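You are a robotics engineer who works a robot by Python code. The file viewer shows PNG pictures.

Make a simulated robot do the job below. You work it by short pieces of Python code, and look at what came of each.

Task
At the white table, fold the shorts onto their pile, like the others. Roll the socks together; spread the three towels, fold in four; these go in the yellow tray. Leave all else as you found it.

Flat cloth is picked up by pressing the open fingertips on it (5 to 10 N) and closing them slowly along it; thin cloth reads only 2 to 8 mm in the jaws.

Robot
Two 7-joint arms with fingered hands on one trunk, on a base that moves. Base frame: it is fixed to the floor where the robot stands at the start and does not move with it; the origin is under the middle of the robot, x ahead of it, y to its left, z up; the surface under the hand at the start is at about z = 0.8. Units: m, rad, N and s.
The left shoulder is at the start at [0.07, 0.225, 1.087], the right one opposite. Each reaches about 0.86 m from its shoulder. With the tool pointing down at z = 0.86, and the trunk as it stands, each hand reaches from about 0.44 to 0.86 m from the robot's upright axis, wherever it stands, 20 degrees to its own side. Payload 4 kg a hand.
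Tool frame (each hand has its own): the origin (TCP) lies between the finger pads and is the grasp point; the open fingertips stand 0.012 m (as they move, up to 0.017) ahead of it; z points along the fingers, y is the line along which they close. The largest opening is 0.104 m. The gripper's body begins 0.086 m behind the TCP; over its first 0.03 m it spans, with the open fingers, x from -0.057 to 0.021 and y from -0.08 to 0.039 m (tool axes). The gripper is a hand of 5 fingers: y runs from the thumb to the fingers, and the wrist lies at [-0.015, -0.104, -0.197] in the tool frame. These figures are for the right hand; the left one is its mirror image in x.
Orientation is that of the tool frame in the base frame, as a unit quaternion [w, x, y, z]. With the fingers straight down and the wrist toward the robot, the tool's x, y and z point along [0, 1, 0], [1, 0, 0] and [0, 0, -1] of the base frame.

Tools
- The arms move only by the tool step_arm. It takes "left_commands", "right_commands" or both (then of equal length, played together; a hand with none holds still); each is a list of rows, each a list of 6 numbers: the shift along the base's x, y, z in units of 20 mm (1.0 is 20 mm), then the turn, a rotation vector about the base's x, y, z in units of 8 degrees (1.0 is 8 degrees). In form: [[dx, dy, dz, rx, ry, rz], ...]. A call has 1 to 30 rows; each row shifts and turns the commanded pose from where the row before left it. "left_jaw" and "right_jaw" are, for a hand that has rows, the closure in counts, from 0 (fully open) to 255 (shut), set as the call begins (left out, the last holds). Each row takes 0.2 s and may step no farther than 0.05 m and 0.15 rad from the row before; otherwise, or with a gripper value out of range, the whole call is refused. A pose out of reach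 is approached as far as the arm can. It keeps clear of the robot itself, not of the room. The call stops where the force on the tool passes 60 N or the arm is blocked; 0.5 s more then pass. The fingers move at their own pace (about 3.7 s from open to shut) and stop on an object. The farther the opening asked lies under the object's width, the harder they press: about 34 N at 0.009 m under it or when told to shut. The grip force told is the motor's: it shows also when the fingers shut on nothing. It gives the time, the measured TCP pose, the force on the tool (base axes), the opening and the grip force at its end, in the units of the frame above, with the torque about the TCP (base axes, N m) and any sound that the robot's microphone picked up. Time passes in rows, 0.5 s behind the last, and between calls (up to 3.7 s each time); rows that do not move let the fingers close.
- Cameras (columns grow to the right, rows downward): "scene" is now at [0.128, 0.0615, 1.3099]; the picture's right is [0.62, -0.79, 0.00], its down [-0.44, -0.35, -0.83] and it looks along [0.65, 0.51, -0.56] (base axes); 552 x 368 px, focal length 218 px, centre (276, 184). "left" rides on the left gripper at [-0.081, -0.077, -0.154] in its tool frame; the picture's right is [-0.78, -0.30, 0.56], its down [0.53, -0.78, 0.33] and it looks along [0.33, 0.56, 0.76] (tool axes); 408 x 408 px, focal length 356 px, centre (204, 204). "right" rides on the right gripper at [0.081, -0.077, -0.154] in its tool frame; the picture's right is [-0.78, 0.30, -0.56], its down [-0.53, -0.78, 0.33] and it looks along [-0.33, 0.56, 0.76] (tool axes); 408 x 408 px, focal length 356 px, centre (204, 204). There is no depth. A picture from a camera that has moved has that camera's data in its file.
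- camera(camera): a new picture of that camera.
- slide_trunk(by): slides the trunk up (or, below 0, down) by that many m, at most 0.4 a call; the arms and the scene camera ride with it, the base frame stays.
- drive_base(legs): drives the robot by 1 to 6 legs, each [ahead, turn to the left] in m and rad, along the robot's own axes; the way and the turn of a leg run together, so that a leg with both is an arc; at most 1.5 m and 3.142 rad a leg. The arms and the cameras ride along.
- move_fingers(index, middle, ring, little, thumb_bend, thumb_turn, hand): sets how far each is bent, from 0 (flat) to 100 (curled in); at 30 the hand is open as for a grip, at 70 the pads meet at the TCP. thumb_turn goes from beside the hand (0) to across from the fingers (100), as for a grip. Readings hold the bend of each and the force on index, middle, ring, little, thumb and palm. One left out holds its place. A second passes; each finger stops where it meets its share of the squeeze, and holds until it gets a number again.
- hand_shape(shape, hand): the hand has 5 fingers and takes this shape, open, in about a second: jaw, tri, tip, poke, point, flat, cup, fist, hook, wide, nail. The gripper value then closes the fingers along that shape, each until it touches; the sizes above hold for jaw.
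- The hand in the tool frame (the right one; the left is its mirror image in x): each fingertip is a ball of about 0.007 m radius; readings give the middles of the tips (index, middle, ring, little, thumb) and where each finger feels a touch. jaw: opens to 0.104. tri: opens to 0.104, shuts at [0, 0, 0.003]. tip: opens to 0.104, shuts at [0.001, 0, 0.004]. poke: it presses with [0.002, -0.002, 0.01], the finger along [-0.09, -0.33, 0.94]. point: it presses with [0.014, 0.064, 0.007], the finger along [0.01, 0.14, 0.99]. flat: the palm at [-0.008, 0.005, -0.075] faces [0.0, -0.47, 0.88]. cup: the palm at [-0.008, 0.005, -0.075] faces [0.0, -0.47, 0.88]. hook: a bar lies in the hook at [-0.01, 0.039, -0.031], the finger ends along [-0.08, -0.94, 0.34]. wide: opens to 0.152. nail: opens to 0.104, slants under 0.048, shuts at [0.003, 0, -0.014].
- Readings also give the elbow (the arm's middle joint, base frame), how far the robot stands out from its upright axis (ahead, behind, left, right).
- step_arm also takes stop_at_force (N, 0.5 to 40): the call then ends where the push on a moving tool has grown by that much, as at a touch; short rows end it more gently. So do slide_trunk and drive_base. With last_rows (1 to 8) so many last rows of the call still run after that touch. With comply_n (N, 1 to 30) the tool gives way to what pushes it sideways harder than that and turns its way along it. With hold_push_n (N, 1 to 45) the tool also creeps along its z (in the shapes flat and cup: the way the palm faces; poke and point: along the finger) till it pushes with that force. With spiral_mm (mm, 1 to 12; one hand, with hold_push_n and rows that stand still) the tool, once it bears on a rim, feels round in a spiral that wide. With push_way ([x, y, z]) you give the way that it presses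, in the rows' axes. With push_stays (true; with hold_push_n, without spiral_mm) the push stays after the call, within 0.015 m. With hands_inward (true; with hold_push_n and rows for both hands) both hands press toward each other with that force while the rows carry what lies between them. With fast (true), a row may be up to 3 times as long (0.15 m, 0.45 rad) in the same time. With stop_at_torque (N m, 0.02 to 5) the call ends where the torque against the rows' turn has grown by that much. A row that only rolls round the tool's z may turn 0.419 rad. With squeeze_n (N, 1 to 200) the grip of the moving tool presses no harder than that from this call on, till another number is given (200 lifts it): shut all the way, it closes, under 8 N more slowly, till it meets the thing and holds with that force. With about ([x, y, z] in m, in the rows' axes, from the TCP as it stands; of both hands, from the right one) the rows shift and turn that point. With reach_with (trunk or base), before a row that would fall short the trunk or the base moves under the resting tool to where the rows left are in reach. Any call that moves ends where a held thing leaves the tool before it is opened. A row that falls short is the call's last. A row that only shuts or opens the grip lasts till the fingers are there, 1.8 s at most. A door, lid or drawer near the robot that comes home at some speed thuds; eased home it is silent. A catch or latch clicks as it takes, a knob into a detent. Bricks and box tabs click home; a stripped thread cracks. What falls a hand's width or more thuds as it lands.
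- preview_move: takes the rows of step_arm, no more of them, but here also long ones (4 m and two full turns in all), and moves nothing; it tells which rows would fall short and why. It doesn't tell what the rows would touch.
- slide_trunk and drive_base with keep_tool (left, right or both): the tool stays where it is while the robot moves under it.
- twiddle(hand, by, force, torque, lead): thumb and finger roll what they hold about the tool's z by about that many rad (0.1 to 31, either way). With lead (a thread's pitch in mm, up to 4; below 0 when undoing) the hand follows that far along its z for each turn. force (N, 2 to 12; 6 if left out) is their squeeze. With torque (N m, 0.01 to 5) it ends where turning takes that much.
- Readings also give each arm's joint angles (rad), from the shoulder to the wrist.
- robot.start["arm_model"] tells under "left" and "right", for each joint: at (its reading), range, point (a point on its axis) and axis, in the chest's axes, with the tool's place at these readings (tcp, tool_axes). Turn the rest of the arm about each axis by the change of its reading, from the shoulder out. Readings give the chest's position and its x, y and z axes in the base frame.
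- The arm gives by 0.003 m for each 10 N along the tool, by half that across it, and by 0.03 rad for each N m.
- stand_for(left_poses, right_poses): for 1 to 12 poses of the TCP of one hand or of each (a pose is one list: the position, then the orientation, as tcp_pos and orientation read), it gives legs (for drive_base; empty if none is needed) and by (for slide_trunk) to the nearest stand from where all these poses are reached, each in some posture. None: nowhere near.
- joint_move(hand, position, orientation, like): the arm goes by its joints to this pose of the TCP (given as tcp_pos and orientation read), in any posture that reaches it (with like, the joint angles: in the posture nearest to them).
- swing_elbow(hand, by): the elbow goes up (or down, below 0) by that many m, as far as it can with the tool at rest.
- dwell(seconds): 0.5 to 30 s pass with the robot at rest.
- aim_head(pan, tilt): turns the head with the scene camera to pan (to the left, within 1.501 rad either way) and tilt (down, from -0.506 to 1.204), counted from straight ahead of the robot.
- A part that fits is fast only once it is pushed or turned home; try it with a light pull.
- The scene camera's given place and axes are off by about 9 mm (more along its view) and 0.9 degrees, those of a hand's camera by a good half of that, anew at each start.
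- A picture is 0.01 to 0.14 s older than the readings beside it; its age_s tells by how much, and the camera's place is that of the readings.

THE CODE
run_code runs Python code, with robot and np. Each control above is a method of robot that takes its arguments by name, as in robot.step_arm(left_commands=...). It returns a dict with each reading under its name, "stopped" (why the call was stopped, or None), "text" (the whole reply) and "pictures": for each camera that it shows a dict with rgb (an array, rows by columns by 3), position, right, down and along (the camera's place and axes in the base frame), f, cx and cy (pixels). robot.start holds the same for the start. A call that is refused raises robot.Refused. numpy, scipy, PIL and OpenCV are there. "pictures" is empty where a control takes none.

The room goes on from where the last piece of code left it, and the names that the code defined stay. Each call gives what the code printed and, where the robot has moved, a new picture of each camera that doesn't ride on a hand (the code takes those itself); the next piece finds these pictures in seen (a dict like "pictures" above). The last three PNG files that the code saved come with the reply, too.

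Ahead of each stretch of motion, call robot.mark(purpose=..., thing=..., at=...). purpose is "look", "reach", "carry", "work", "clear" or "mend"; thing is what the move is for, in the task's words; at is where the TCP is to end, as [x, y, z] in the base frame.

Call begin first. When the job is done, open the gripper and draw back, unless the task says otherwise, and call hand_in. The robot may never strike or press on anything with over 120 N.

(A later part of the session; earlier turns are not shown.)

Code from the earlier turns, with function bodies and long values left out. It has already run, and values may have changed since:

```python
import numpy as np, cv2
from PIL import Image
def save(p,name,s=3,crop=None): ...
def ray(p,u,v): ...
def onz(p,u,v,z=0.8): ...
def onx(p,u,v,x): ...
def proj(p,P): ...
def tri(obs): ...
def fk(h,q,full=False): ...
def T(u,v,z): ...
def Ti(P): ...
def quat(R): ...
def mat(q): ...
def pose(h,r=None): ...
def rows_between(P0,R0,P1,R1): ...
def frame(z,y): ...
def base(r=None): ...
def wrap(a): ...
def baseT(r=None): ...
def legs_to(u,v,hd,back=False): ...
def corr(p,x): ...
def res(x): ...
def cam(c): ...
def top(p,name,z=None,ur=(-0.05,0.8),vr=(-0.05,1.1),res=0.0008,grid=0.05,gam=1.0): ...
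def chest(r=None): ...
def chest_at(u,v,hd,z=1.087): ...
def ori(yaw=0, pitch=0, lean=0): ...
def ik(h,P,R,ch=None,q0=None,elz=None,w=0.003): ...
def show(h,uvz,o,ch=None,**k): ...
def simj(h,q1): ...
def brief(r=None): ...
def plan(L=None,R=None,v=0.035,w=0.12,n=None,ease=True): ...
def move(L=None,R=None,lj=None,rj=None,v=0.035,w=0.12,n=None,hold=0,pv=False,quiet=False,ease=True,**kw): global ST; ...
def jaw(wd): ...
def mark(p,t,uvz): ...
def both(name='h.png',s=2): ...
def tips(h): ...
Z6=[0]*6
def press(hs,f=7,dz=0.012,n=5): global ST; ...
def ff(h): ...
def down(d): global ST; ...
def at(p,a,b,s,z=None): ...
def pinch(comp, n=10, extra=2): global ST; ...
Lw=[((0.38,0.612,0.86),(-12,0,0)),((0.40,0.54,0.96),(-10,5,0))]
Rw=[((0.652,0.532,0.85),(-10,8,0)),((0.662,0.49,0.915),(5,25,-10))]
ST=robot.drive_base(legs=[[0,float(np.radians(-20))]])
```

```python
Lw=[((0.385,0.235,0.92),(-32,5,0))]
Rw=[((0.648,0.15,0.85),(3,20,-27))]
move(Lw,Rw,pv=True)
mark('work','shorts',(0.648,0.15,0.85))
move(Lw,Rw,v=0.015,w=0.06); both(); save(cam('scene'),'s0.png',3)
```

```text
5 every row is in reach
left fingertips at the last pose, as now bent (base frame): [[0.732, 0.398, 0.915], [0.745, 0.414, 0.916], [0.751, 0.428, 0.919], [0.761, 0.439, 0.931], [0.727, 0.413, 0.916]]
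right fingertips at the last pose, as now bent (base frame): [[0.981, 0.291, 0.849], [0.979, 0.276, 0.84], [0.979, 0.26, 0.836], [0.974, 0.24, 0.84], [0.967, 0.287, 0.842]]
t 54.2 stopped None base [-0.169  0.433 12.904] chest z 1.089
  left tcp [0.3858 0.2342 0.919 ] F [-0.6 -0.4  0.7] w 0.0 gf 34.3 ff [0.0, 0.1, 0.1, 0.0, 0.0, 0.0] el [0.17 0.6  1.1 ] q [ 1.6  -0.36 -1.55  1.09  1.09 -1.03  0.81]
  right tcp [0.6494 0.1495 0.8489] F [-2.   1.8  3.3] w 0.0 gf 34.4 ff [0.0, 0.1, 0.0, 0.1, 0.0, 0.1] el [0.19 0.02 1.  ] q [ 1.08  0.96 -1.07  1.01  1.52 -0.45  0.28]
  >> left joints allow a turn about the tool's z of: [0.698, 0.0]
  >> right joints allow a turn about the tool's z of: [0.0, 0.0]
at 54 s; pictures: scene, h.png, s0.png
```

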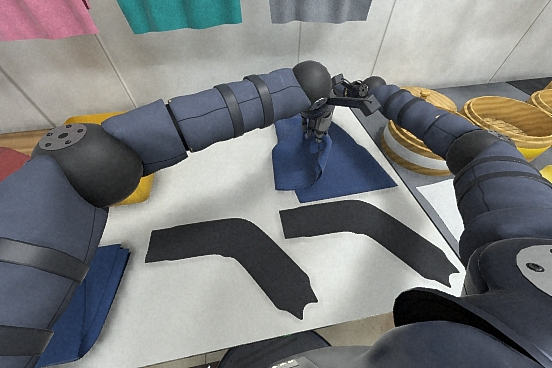

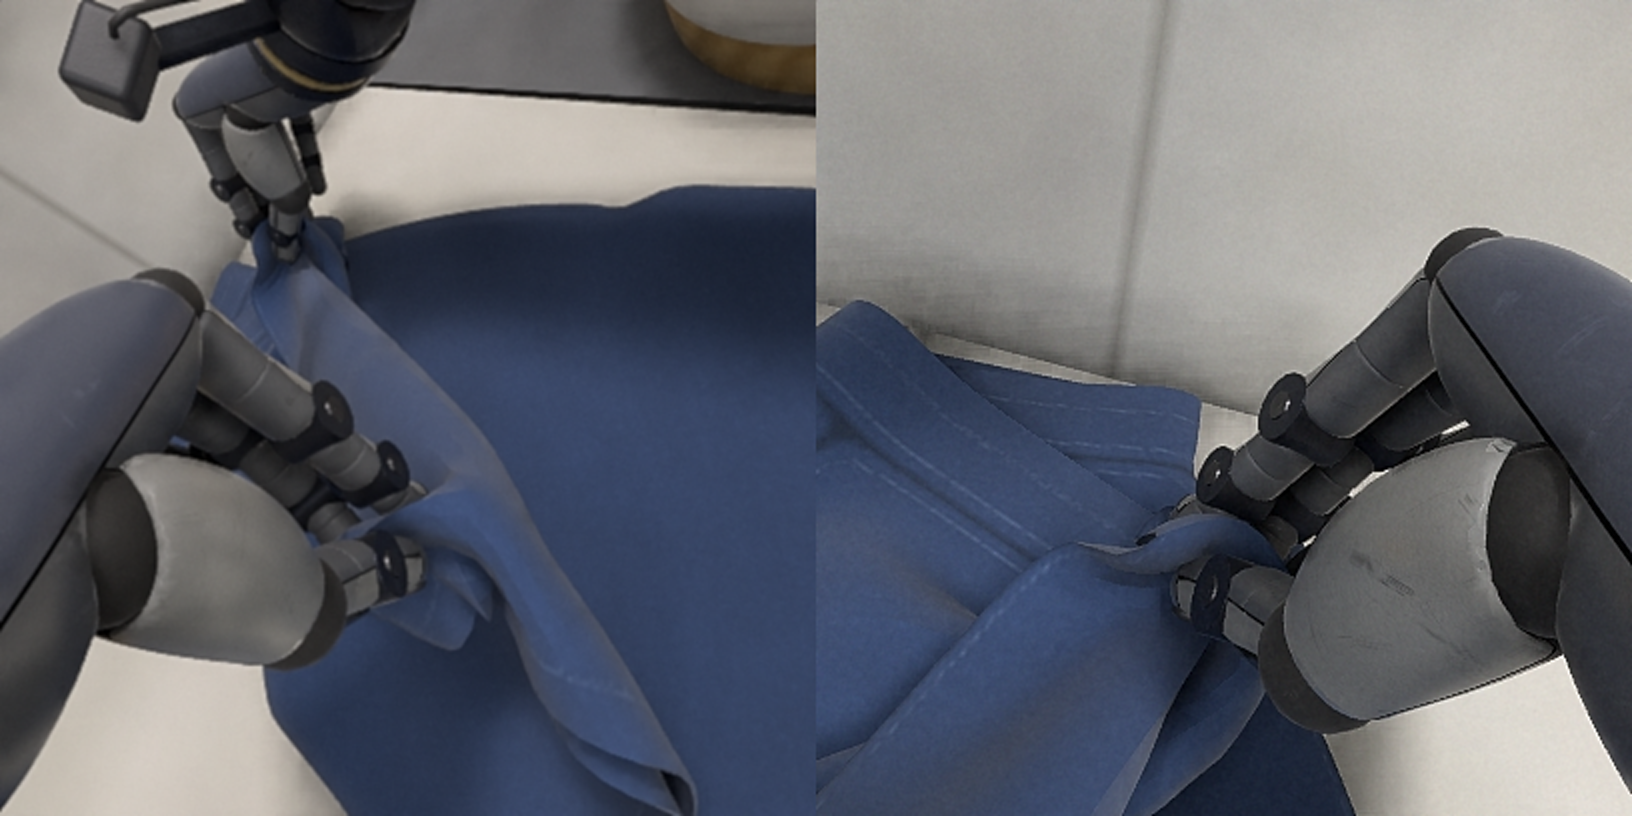

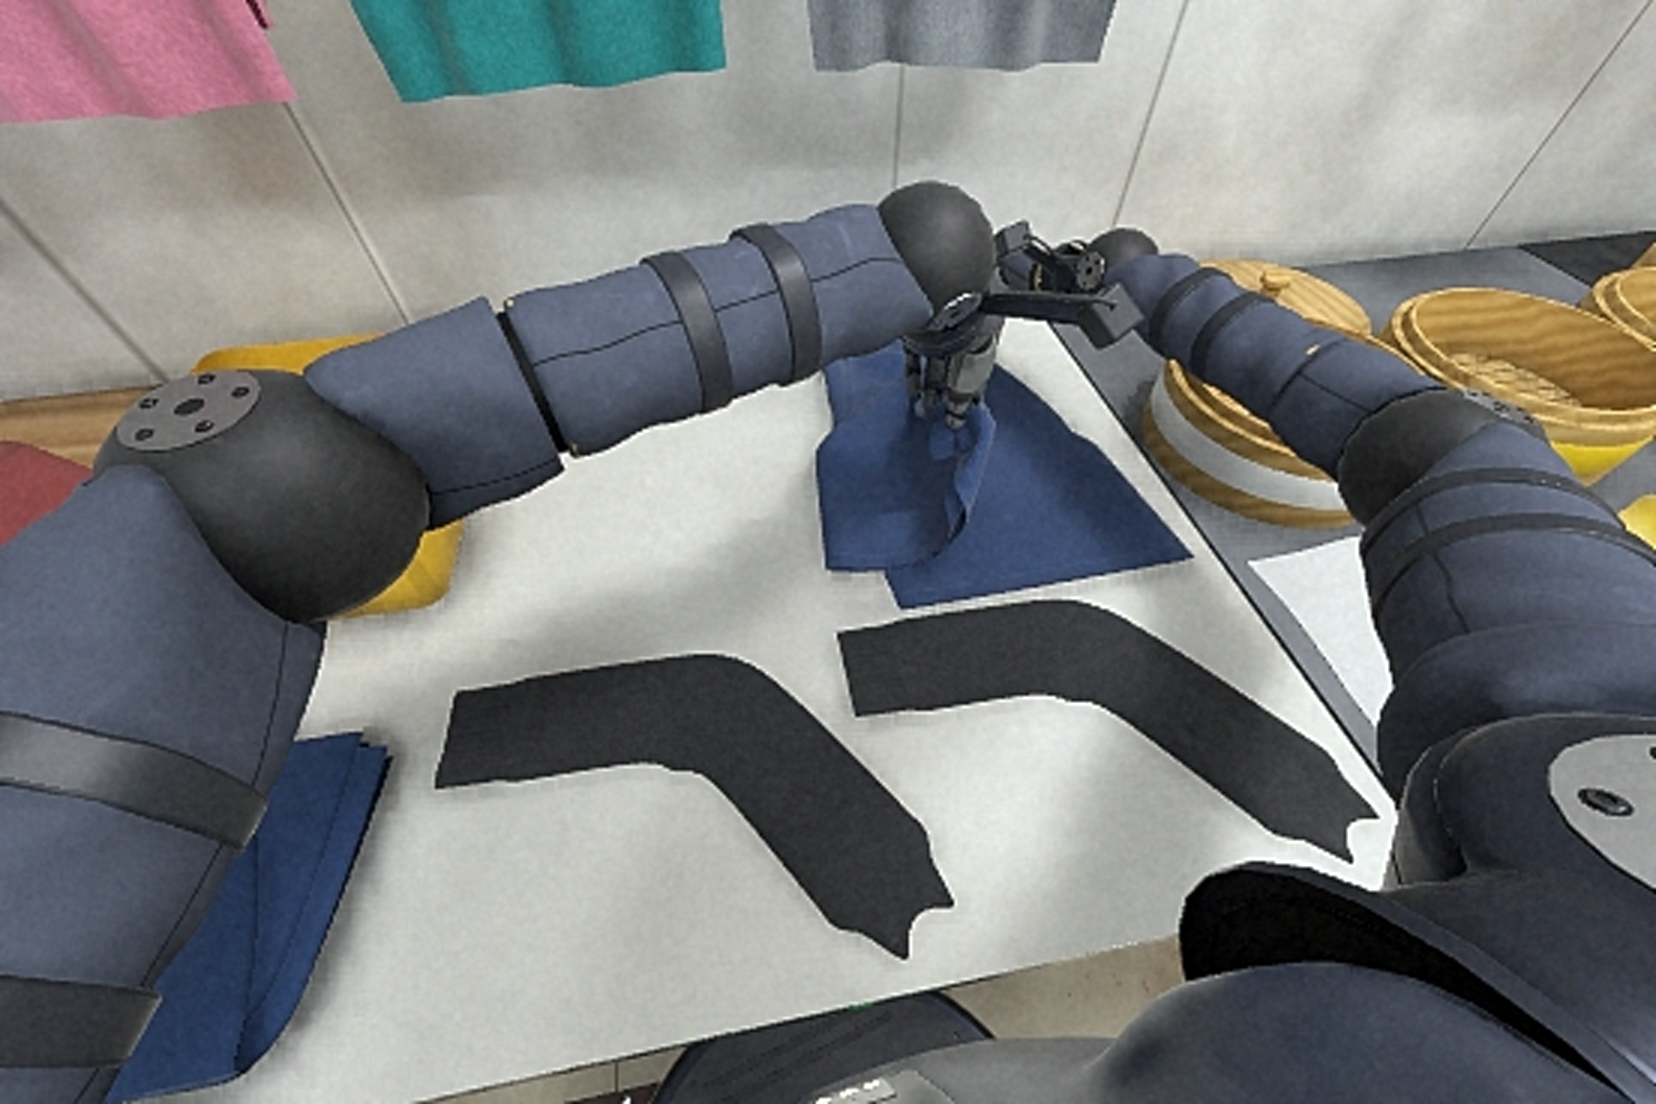

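```python
def tops(ps,name,**k):
    im=np.hstack([top(p,None,**k) for p in ps]); Image.fromarray(im).save(name)
Sc,Lc,Rc=cam('scene'),cam('left'),cam('right')
tops([Sc,Lc,Rc],'t0.png',z=0.808,ur=(0.22,0.8),vr=(-0.05,0.42),res=0.0008,gam=0.7)
print(at(Rc,862-816,302,2,0.825),at(Rc,1200-816,398,2,0.808))
```

```text
[0.735 0.289 0.825] [0.751 0.166 0.808]
at 54 s; pictures: t0.png
```

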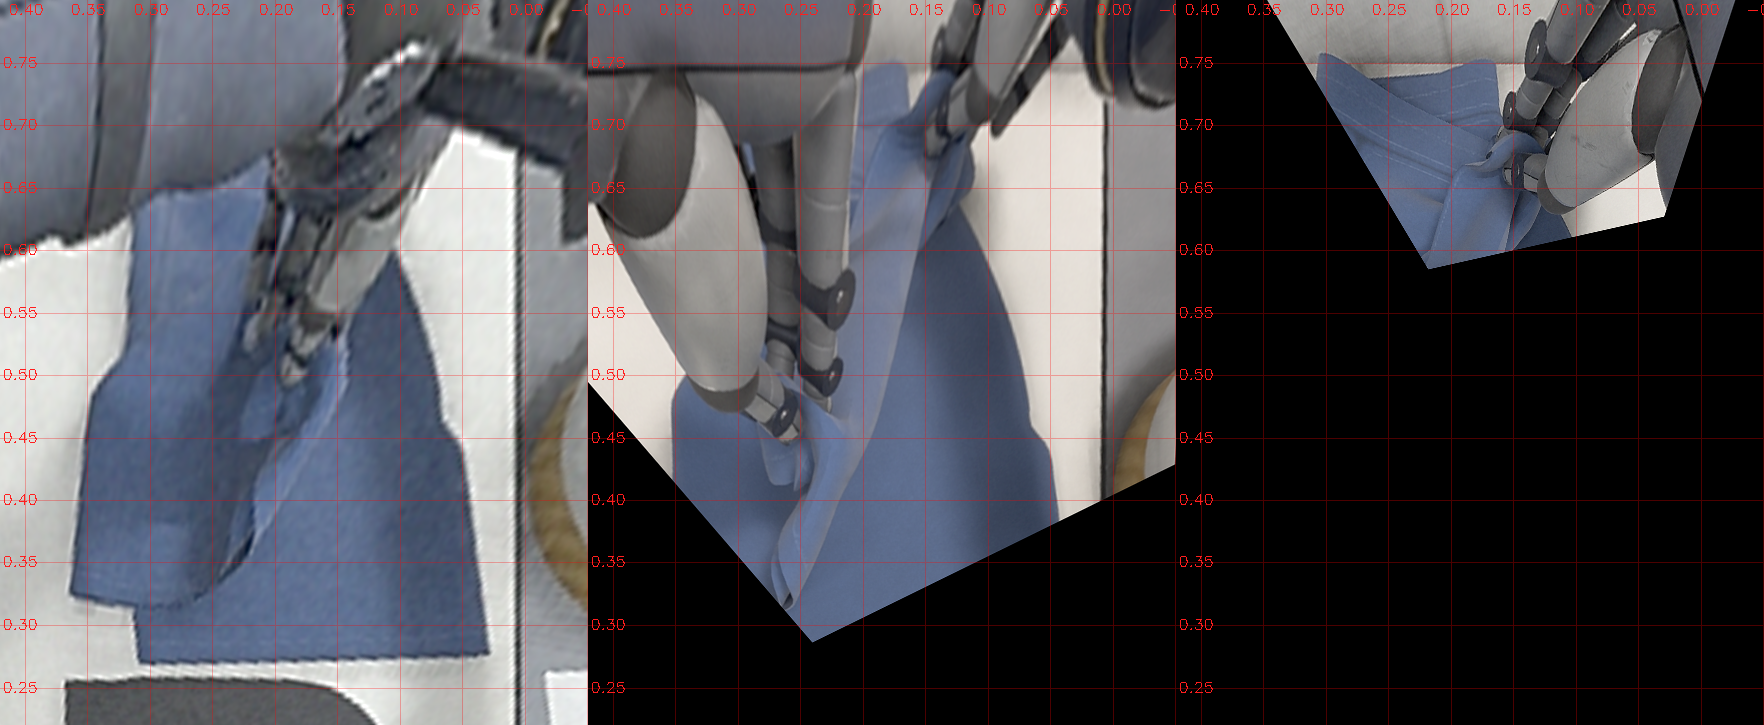

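```python
mark('clear','shorts',(0.46,0.03,0.98))
ST=robot.step_arm(right_commands=[Z6]*6,right_jaw=jaw(0.06)); brief(); both('h0.png')
move(R=[((0.635,0.125,0.885),None),((0.46,0.03,0.98),(0,15,-10))],v=0.03); both(); save(cam('scene'),'s0.png',3)
```

```text
t 56.6 stopped None base [-0.169  0.433 12.904] chest z 1.089
  left tcp [0.3862 0.2349 0.9192] F [-1.3 -0.6  0.7] w 0.0 gf 33.7 ff [0.0, 0.0, 0.0, 0.0, 0.0, 0.1] el [0.17 0.6  1.1 ] q [ 1.6  -0.36 -1.55  1.09  1.09 -1.03  0.81]
  right tcp [0.6495 0.1496 0.8491] F [-0.7  1.6  3.1] w 0.0586 gf 0.1 ff [0.0, 0.0, 0.1, 0.0, 0.0, 0.0] el [0.19 0.02 1.  ] q [ 1.08  0.96 -1.07  1.01  1.52 -0.45  0.28]
  >> right joints allow a turn about the tool's z of: [0.0, 0.0]
t 59.2 stopped None base [-0.169  0.433 12.904] chest z 1.0881
  left tcp [0.3862 0.2346 0.9193] F [-1.1 -0.7 -0.1] w 0.0 gf 34.3 ff [0.1, 0.0, 0.0, 0.0, 0.0, 0.0] el [0.17 0.6  1.1 ] q [ 1.6  -0.36 -1.55  1.09  1.1  -1.03  0.8 ]
  right tcp [0.4597 0.0302 0.9796] F [-2.  -0.8  2.3] w 0.0589 gf 0.0 ff [0.0, 0.1, 0.0, 0.1, 0.1, 0.1] el [ 0.02 -0.09  1.1 ] q [ 1.17  1.65 -1.04  1.76  1.4  -0.8   0.51]
  >> right joints allow a turn about the tool's z of: [2.967, -2.094]
at 59 s; pictures: scene, h0.png, h.png, s0.png
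```

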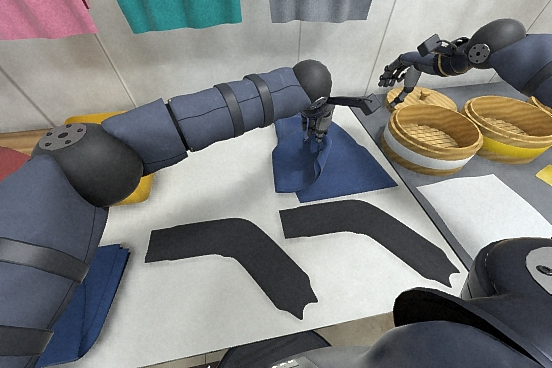

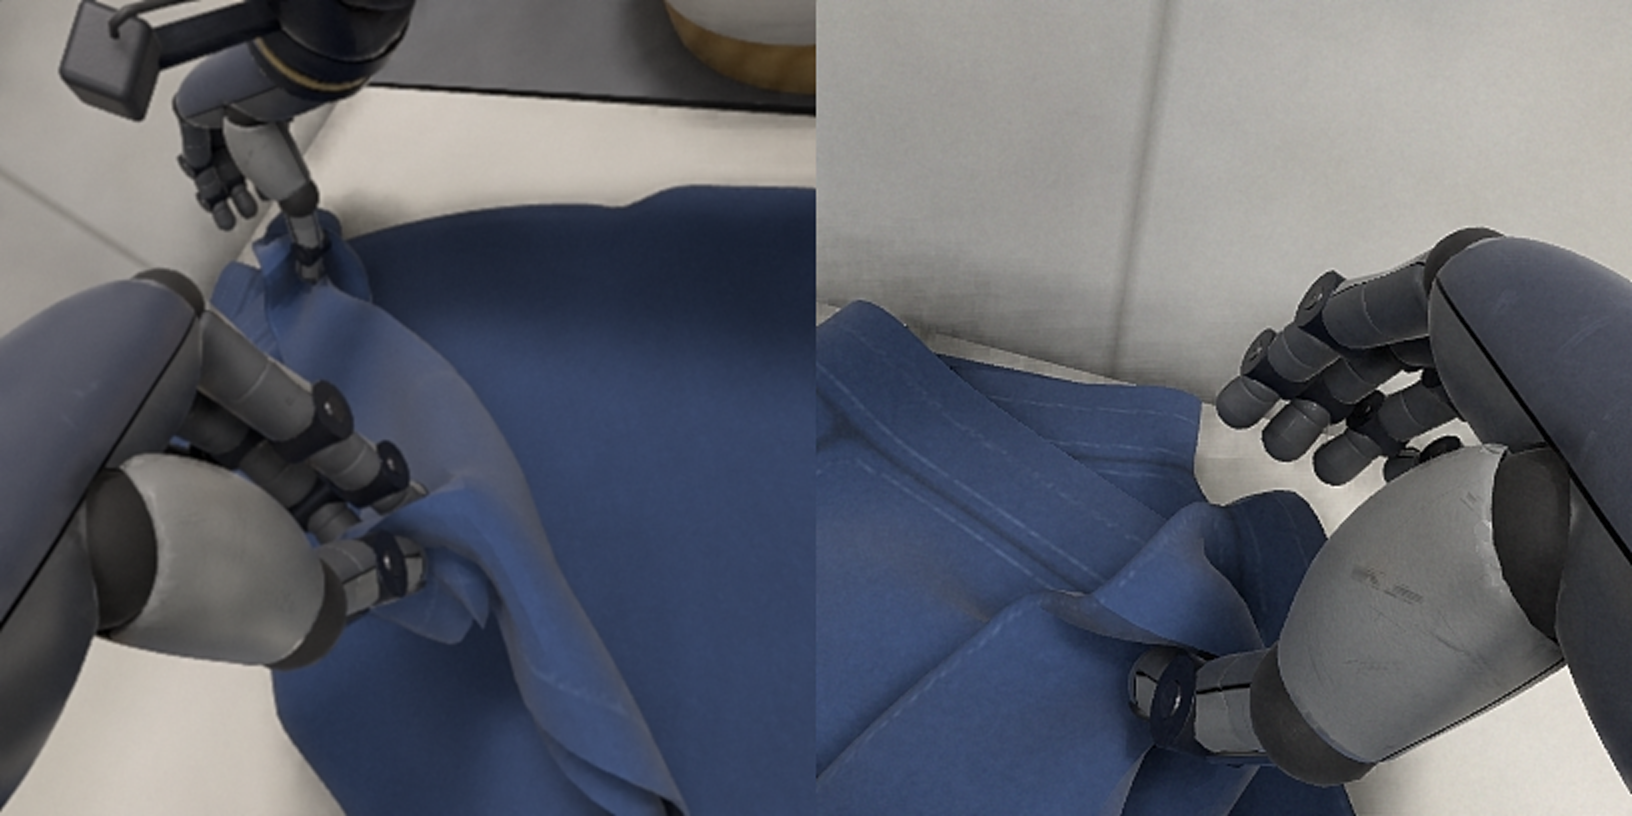

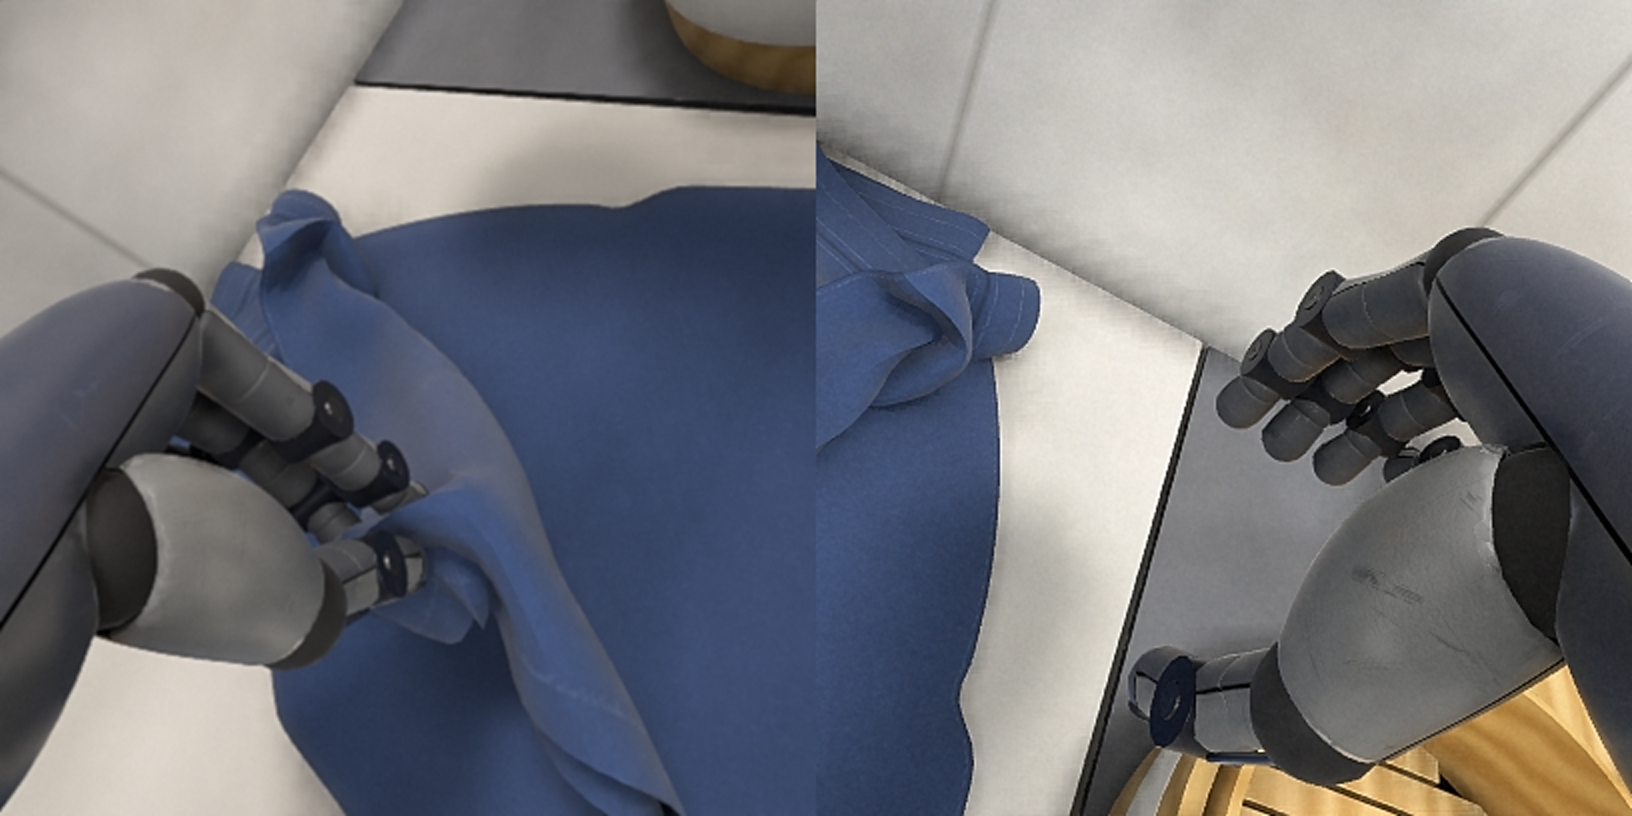

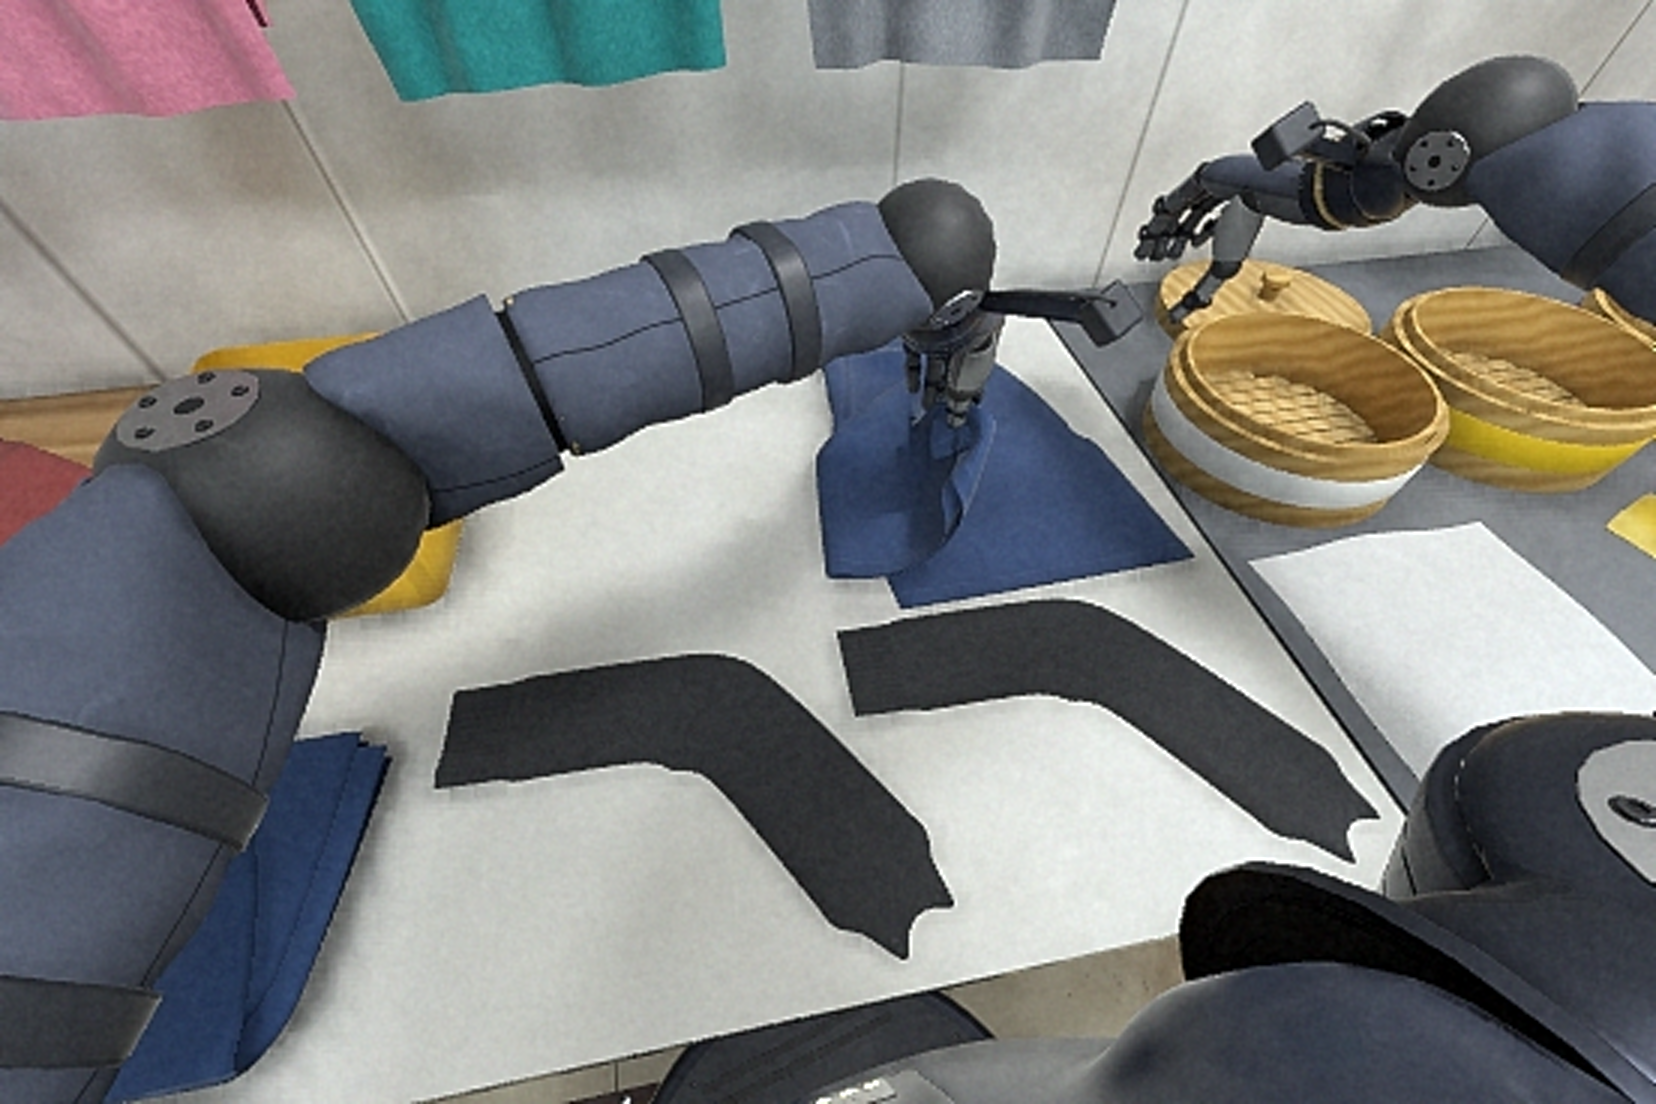

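```python
mark('work','shorts',(0.35,0.07,0.86))
ST=robot.drive_base(legs=[[0,float(np.radians(-30))]],keep_tool='left'); brief()
Lw=[((0.365,0.14,0.91),(-30,0,-5)),((0.345,0.075,0.865),(-30,0,-8))]
move(Lw,pv=True)
```

```text
t 64.6 stopped None base [ -0.169   0.436 -17.004] chest z 1.0895
  left tcp [0.3872 0.2406 0.9206] F [-1.2  0.1  0.6] w 0.0 gf 34.0 ff [0.0, 0.0, 0.0, 0.0, 0.0, 0.0] el [0.29 0.64 1.11] q [ 1.64  0.37 -1.62  1.68  0.97 -1.2   1.19]
  right tcp [ 0.1805 -0.2288  0.9794] F [-1.5 -0.6  1.8] w 0.0589 gf 0.1 ff [0.0, 0.0, 0.0, 0.1, 0.1, 0.0] el [-0.26 -0.12  1.1 ] q [ 1.23  1.64 -1.09  1.78  1.36 -0.81  0.54]
7 every row is in reach
left fingertips at the last pose, as now bent (base frame): [[0.669, 0.247, 0.858], [0.681, 0.264, 0.862], [0.686, 0.277, 0.868], [0.696, 0.286, 0.882], [0.663, 0.261, 0.861]]
at 65 s; pictures: scene
```

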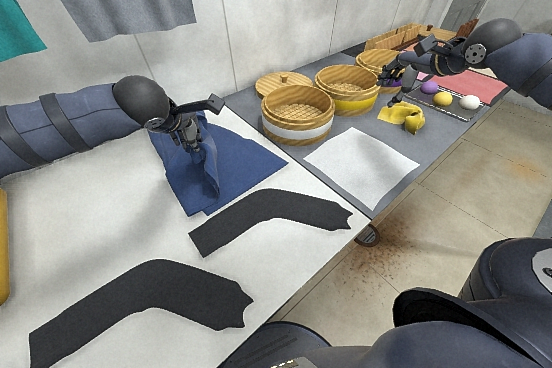

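```python
move([((0.365,0.14,0.91),(-30,0,-5)),((0.35,0.085,0.87),(-28,0,-10))],v=0.018)
both(); Sc,Lc,Rc=cam('scene'),cam('left'),cam('right'); save(Sc,'s0.png',5,crop=(100,60,380,260))
tops([Sc,Lc],'t0.png',z=0.808,ur=(0.22,0.8),vr=(-0.05,0.42),res=0.0008,gam=0.7)
```

```text
t 67.2 stopped None base [ -0.169   0.436 -17.004] chest z 1.0901
  left tcp [0.3503 0.0851 0.8697] F [-1.2  0.6 -1.7] w 0.0 gf 34.0 ff [0.0, 0.1, 0.0, 0.0, 0.0, 0.0] el [0.23 0.43 1.08] q [ 1.55 -0.28 -1.64  0.96  0.95 -1.34  1.09]
  right tcp [ 0.1806 -0.2289  0.9802] F [0.3 0.1 4. ] w 0.0589 gf 0.0 ff [0.0, 0.0, 0.0, 0.0, 0.1, 0.0] el [-0.26 -0.12  1.1 ] q [ 1.23  1.64 -1.09  1.78  1.36 -0.82  0.54]
  >> left joints allow a turn about the tool's z of: [1.222, -0.175]
at 67 s; pictures: scene, h.png, s0.png, t0.png
```

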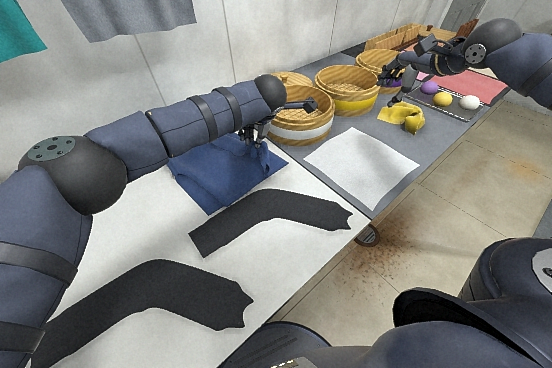

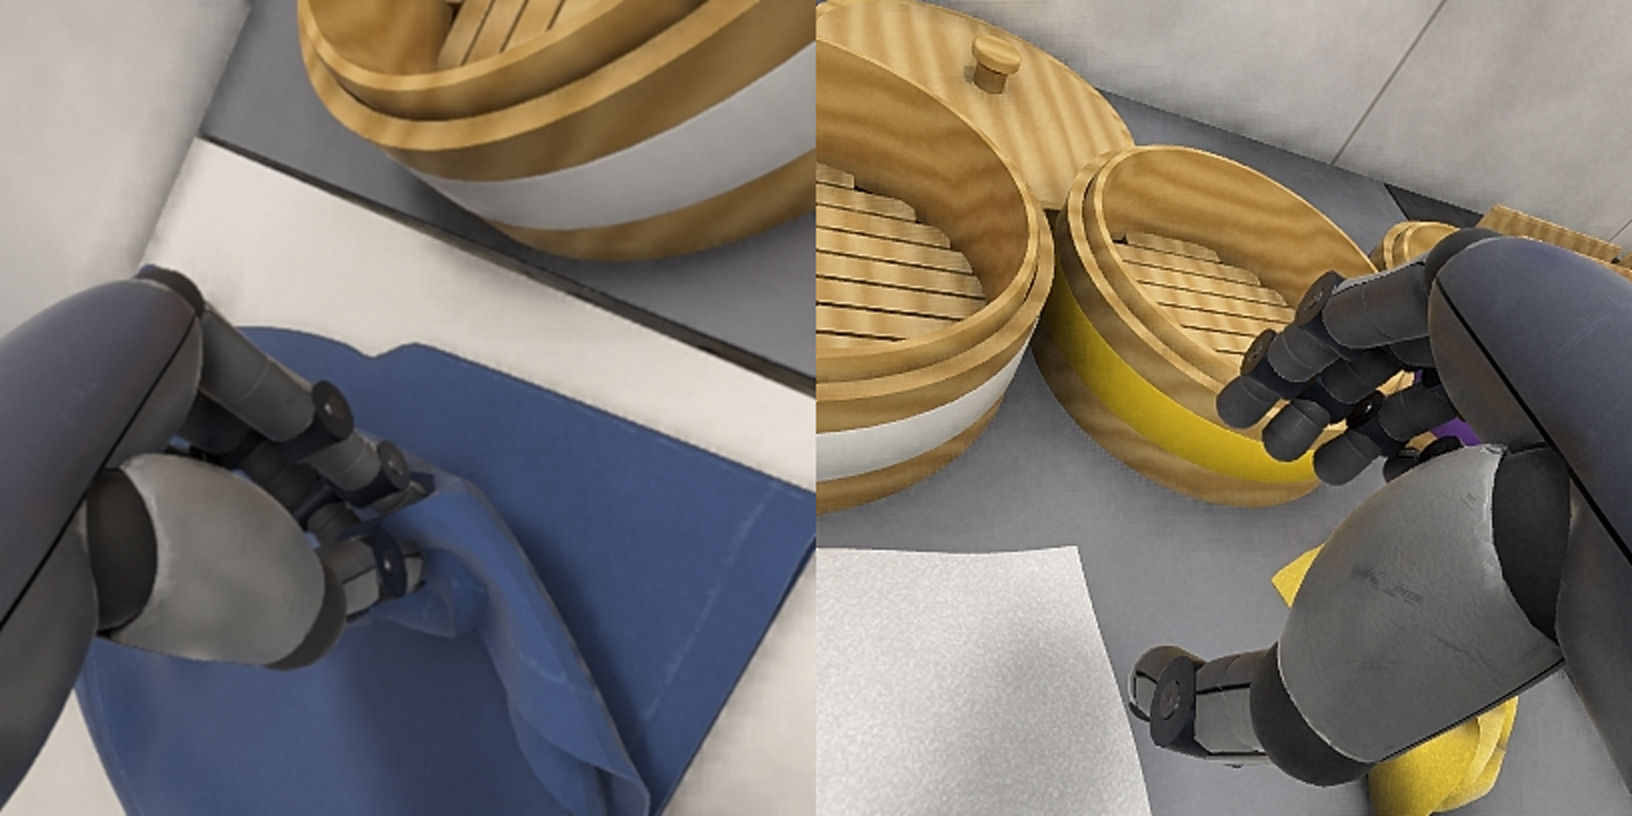

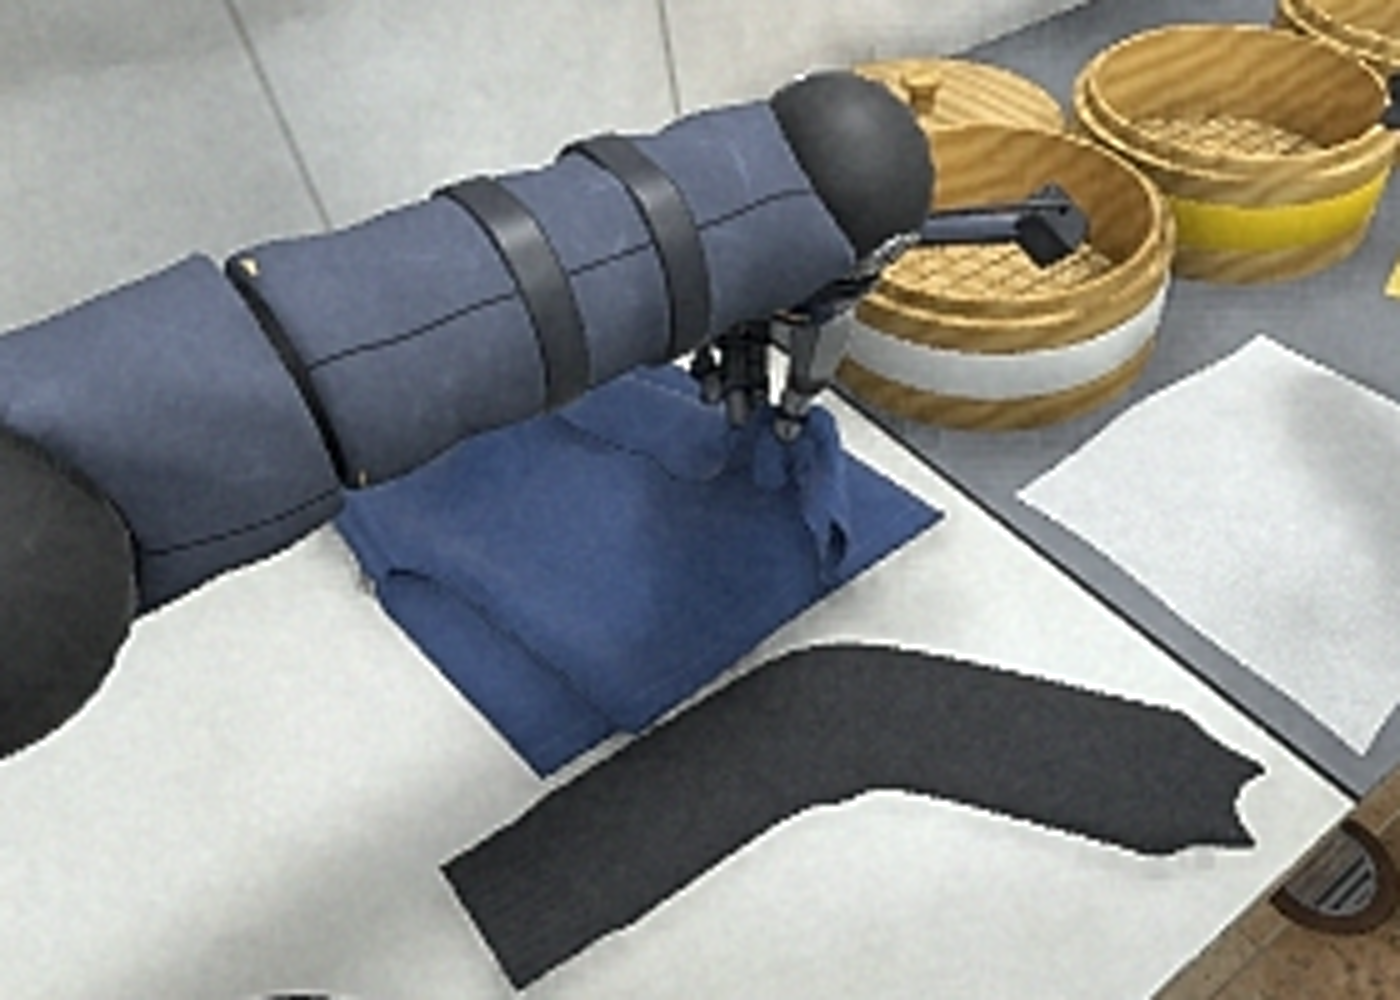

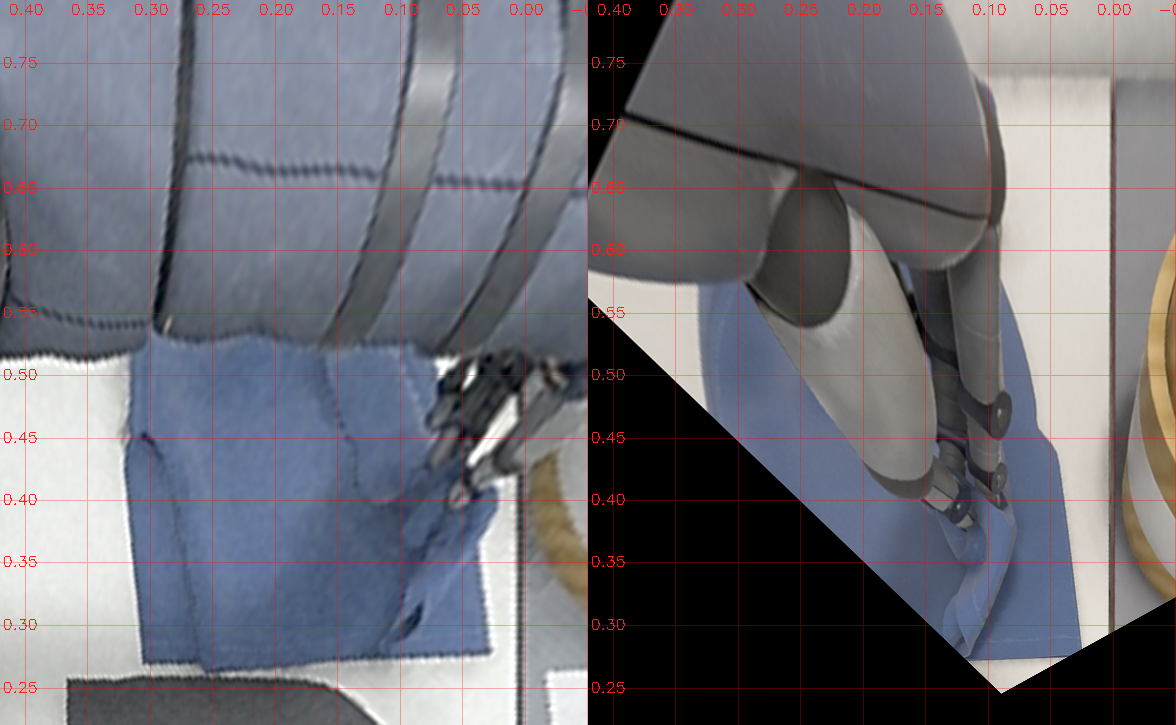

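```python
for hd in [-45,-60,-75]:
    ch=chest_at(-0.169,0.436,hd); print(hd)
    for o in [(0,0,-45),(0,0,-65),(-15,0,-65),(0,0,-85),(0,-15,-85)]:
        q=show('left',(0.345,0.10,0.92),o,ch,elz=1.2)
        print('     cam',Ti(T(0.345,0.10,0.92)+ori(*o)@np.array([-0.081,-0.077,-0.154])).round(2))
```

```text
-45
left (0.345, 0.1, 0.92) (0, 0, -45) q [ 1.88 -0.26 -2.55  0.76  1.84 -1.81  1.21] err 0.000 elb [0.19 0.26 1.17] wr [ 0.24 -0.03  1.07]
     cam [ 0.27 -0.07  0.97]
left (0.345, 0.1, 0.92) (0, 0, -65) q [ 1.64 -0.37 -2.55  0.4   1.56 -1.99  0.82] err 0.005 elb [0.16 0.24 1.09] wr [ 0.23 -0.06  1.02]
     cam [ 0.27 -0.07  0.91]
left (0.345, 0.1, 0.92) (-15, 0, -65) q [ 1.78 -0.33 -2.55  0.75  1.57 -1.88  0.91] err 0.000 elb [0.17 0.25 1.14] wr [ 0.2  -0.04  1.02]
     cam [ 0.23 -0.05  0.91]
left (0.345, 0.1, 0.92) (0, 0, -85) q [ 1.53 -0.38 -2.55  0.35  1.31 -1.99  0.53] err 0.024 elb [0.16 0.24 1.06] wr [ 0.23 -0.05  0.98]
     cam [ 0.27 -0.06  0.85]
left (0.345, 0.1, 0.92) (0, -15, -85) q [ 1.48 -0.38 -2.55  0.17  1.37 -1.99  0.49] err 0.039 elb [0.16 0.24 1.04] wr [ 0.26 -0.05  0.99]
     cam [ 0.31 -0.08  0.85]
-60
left (0.345, 0.1, 0.92) (0, 0, -45) q [ 1.95  0.24 -2.36  1.22  1.65 -1.92  1.48] err 0.000 elb [0.27 0.25 1.19] wr [ 0.24 -0.03  1.07]
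     cam [ 0.27 -0.07  0.97]
left (0.345, 0.1, 0.92) (0, 0, -65) q [ 1.87  0.06 -2.55  1.    1.71 -1.99  1.18] err 0.003 elb [0.23 0.21 1.17] wr [ 0.24 -0.06  1.02]
     cam [ 0.27 -0.07  0.91]
left (0.345, 0.1, 0.92) (-15, 0, -65) q [ 1.93  0.06 -2.55  1.21  1.6  -1.9   1.18] err 0.000 elb [0.22 0.22 1.19] wr [ 0.2  -0.04  1.02]
     cam [ 0.23 -0.05  0.91]
left (0.345, 0.1, 0.92) (0, 0, -85) q [ 1.82  0.05 -2.55  1.01  1.59 -1.99  0.95] err 0.014 elb [0.23 0.21 1.15] wr [ 0.23 -0.06  0.99]
     cam [ 0.27 -0.06  0.85]
left (0.345, 0.1, 0.92) (0, -15, -85) q [ 1.82  0.09 -2.55  0.95  1.75 -1.99  1.02] err 0.024 elb [0.24 0.22 1.15] wr [ 0.26 -0.06  1.01]
     cam [ 0.31 -0.08  0.85]
-75
left (0.345, 0.1, 0.92) (0, 0, -45) q [ 2.06  0.67 -2.41  1.54  1.59 -1.99  1.64] err 0.000 elb [0.32 0.24 1.2 ] wr [ 0.24 -0.03  1.07]
     cam [ 0.27 -0.07  0.97]
left (0.345, 0.1, 0.92) (0, 0, -65) q [ 2.    0.51 -2.55  1.38  1.67 -1.99  1.39] err 0.008 elb [0.28 0.2  1.19] wr [ 0.24 -0.06  1.03]
     cam [ 0.27 -0.07  0.91]
left (0.345, 0.1, 0.92) (-15, 0, -65) q [ 2.02  0.49 -2.55  1.53  1.52 -1.99  1.36] err 0.001 elb [0.28 0.2  1.2 ] wr [ 0.2  -0.04  1.02]
     cam [ 0.23 -0.05  0.91]
left (0.345, 0.1, 0.92) (0, 0, -85) q [ 1.91  0.47 -2.55  1.31  1.59 -1.99  1.13] err 0.024 elb [0.27 0.18 1.17] wr [ 0.24 -0.07  0.99]
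     cam [ 0.27 -0.06  0.85]
left (0.345, 0.1, 0.92) (0, -15, -85) q [ 1.9   0.51 -2.55  1.21  1.74 -1.99  1.19] err 0.032 elb [0.28 0.19 1.17] wr [ 0.28 -0.07  1.  ]
     cam [ 0.31 -0.08  0.85]
at 67 s; pictures: none, as the robot has not moved
```

```python
mark('work','shorts',(0.345,0.12,0.93))
ST=robot.drive_base(legs=[[0,float(np.radians(-33))]],keep_tool='left'); brief()
for o in [(-30,0,-65),(-35,0,-80),(-25,0,-75)]:
    move([((0.345,0.12,0.93),o)],pv=True)
```

```text
t 72.8 stopped None base [ -0.169   0.432 -48.918] chest z 1.087
  left tcp [0.3557 0.0906 0.8691] F [-1.  -0.6 -0.9] w 0.0 gf 34.4 ff [0.0, 0.0, 0.0, 0.1, 0.1, 0.0] el [0.36 0.42 1.09] q [ 1.61  0.58 -1.68  1.7   0.93 -1.6   1.47]
  right tcp [-0.2258 -0.3154  0.9787] F [-0.8  1.8  2.4] w 0.0589 gf 0.0 ff [0.0, 0.0, 0.1, 0.0, 0.1, 0.0] el [-0.55  0.03  1.1 ] q [ 1.22  1.68 -1.09  1.79  1.41 -0.79  0.51]
9 every row is in reach
left fingertips at the last pose, as now bent (base frame): [[0.678, 0.299, 0.922], [0.683, 0.305, 0.941], [0.681, 0.31, 0.956], [0.68, 0.305, 0.974], [0.669, 0.308, 0.93]]
12 every row is in reach
left fingertips at the last pose, as now bent (base frame): [[0.68, 0.3, 0.922], [0.681, 0.302, 0.943], [0.677, 0.305, 0.958], [0.672, 0.297, 0.974], [0.67, 0.309, 0.93]]
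11 every row is in reach
left fingertips at the last pose, as now bent (base frame): [[0.68, 0.301, 0.922], [0.682, 0.305, 0.943], [0.678, 0.307, 0.957], [0.675, 0.3, 0.975], [0.669, 0.308, 0.931]]
at 73 s; pictures: scene
```

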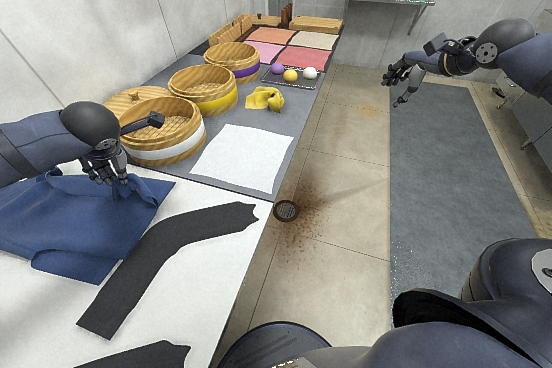

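```python
move([((0.35,0.112,0.915),(-30,0,-40)),((0.345,0.12,0.935),(-28,0,-80))],v=0.015,w=0.1)
both(); Sc=cam('scene'); save(Sc,'s0.png',6,crop=(0,90,260,310))
```

```text
t 76.8 stopped None base [ -0.169   0.432 -48.918] chest z 1.0878
  left tcp [0.346  0.1223 0.9334] F [-0.3  1.6 -4.6] w 0.0 gf 34.2 ff [0.0, 0.0, 0.0, 0.1, 0.1, 0.0] el [0.22 0.26 1.16] q [ 1.84 -0.09 -2.4   1.25  1.24 -2.01  0.94]
  right tcp [-0.2248 -0.3151  0.9788] F [-0.8  1.8  3.2] w 0.0589 gf 0.1 ff [0.1, 0.0, 0.0, 0.0, 0.0, 0.0] el [-0.55  0.02  1.1 ] q [ 1.22  1.67 -1.08  1.79  1.38 -0.8   0.53]
  >> left joints allow a turn about the tool's z of: [1.745, -0.175]
at 79 s; pictures: scene, h.png, s0.png
```

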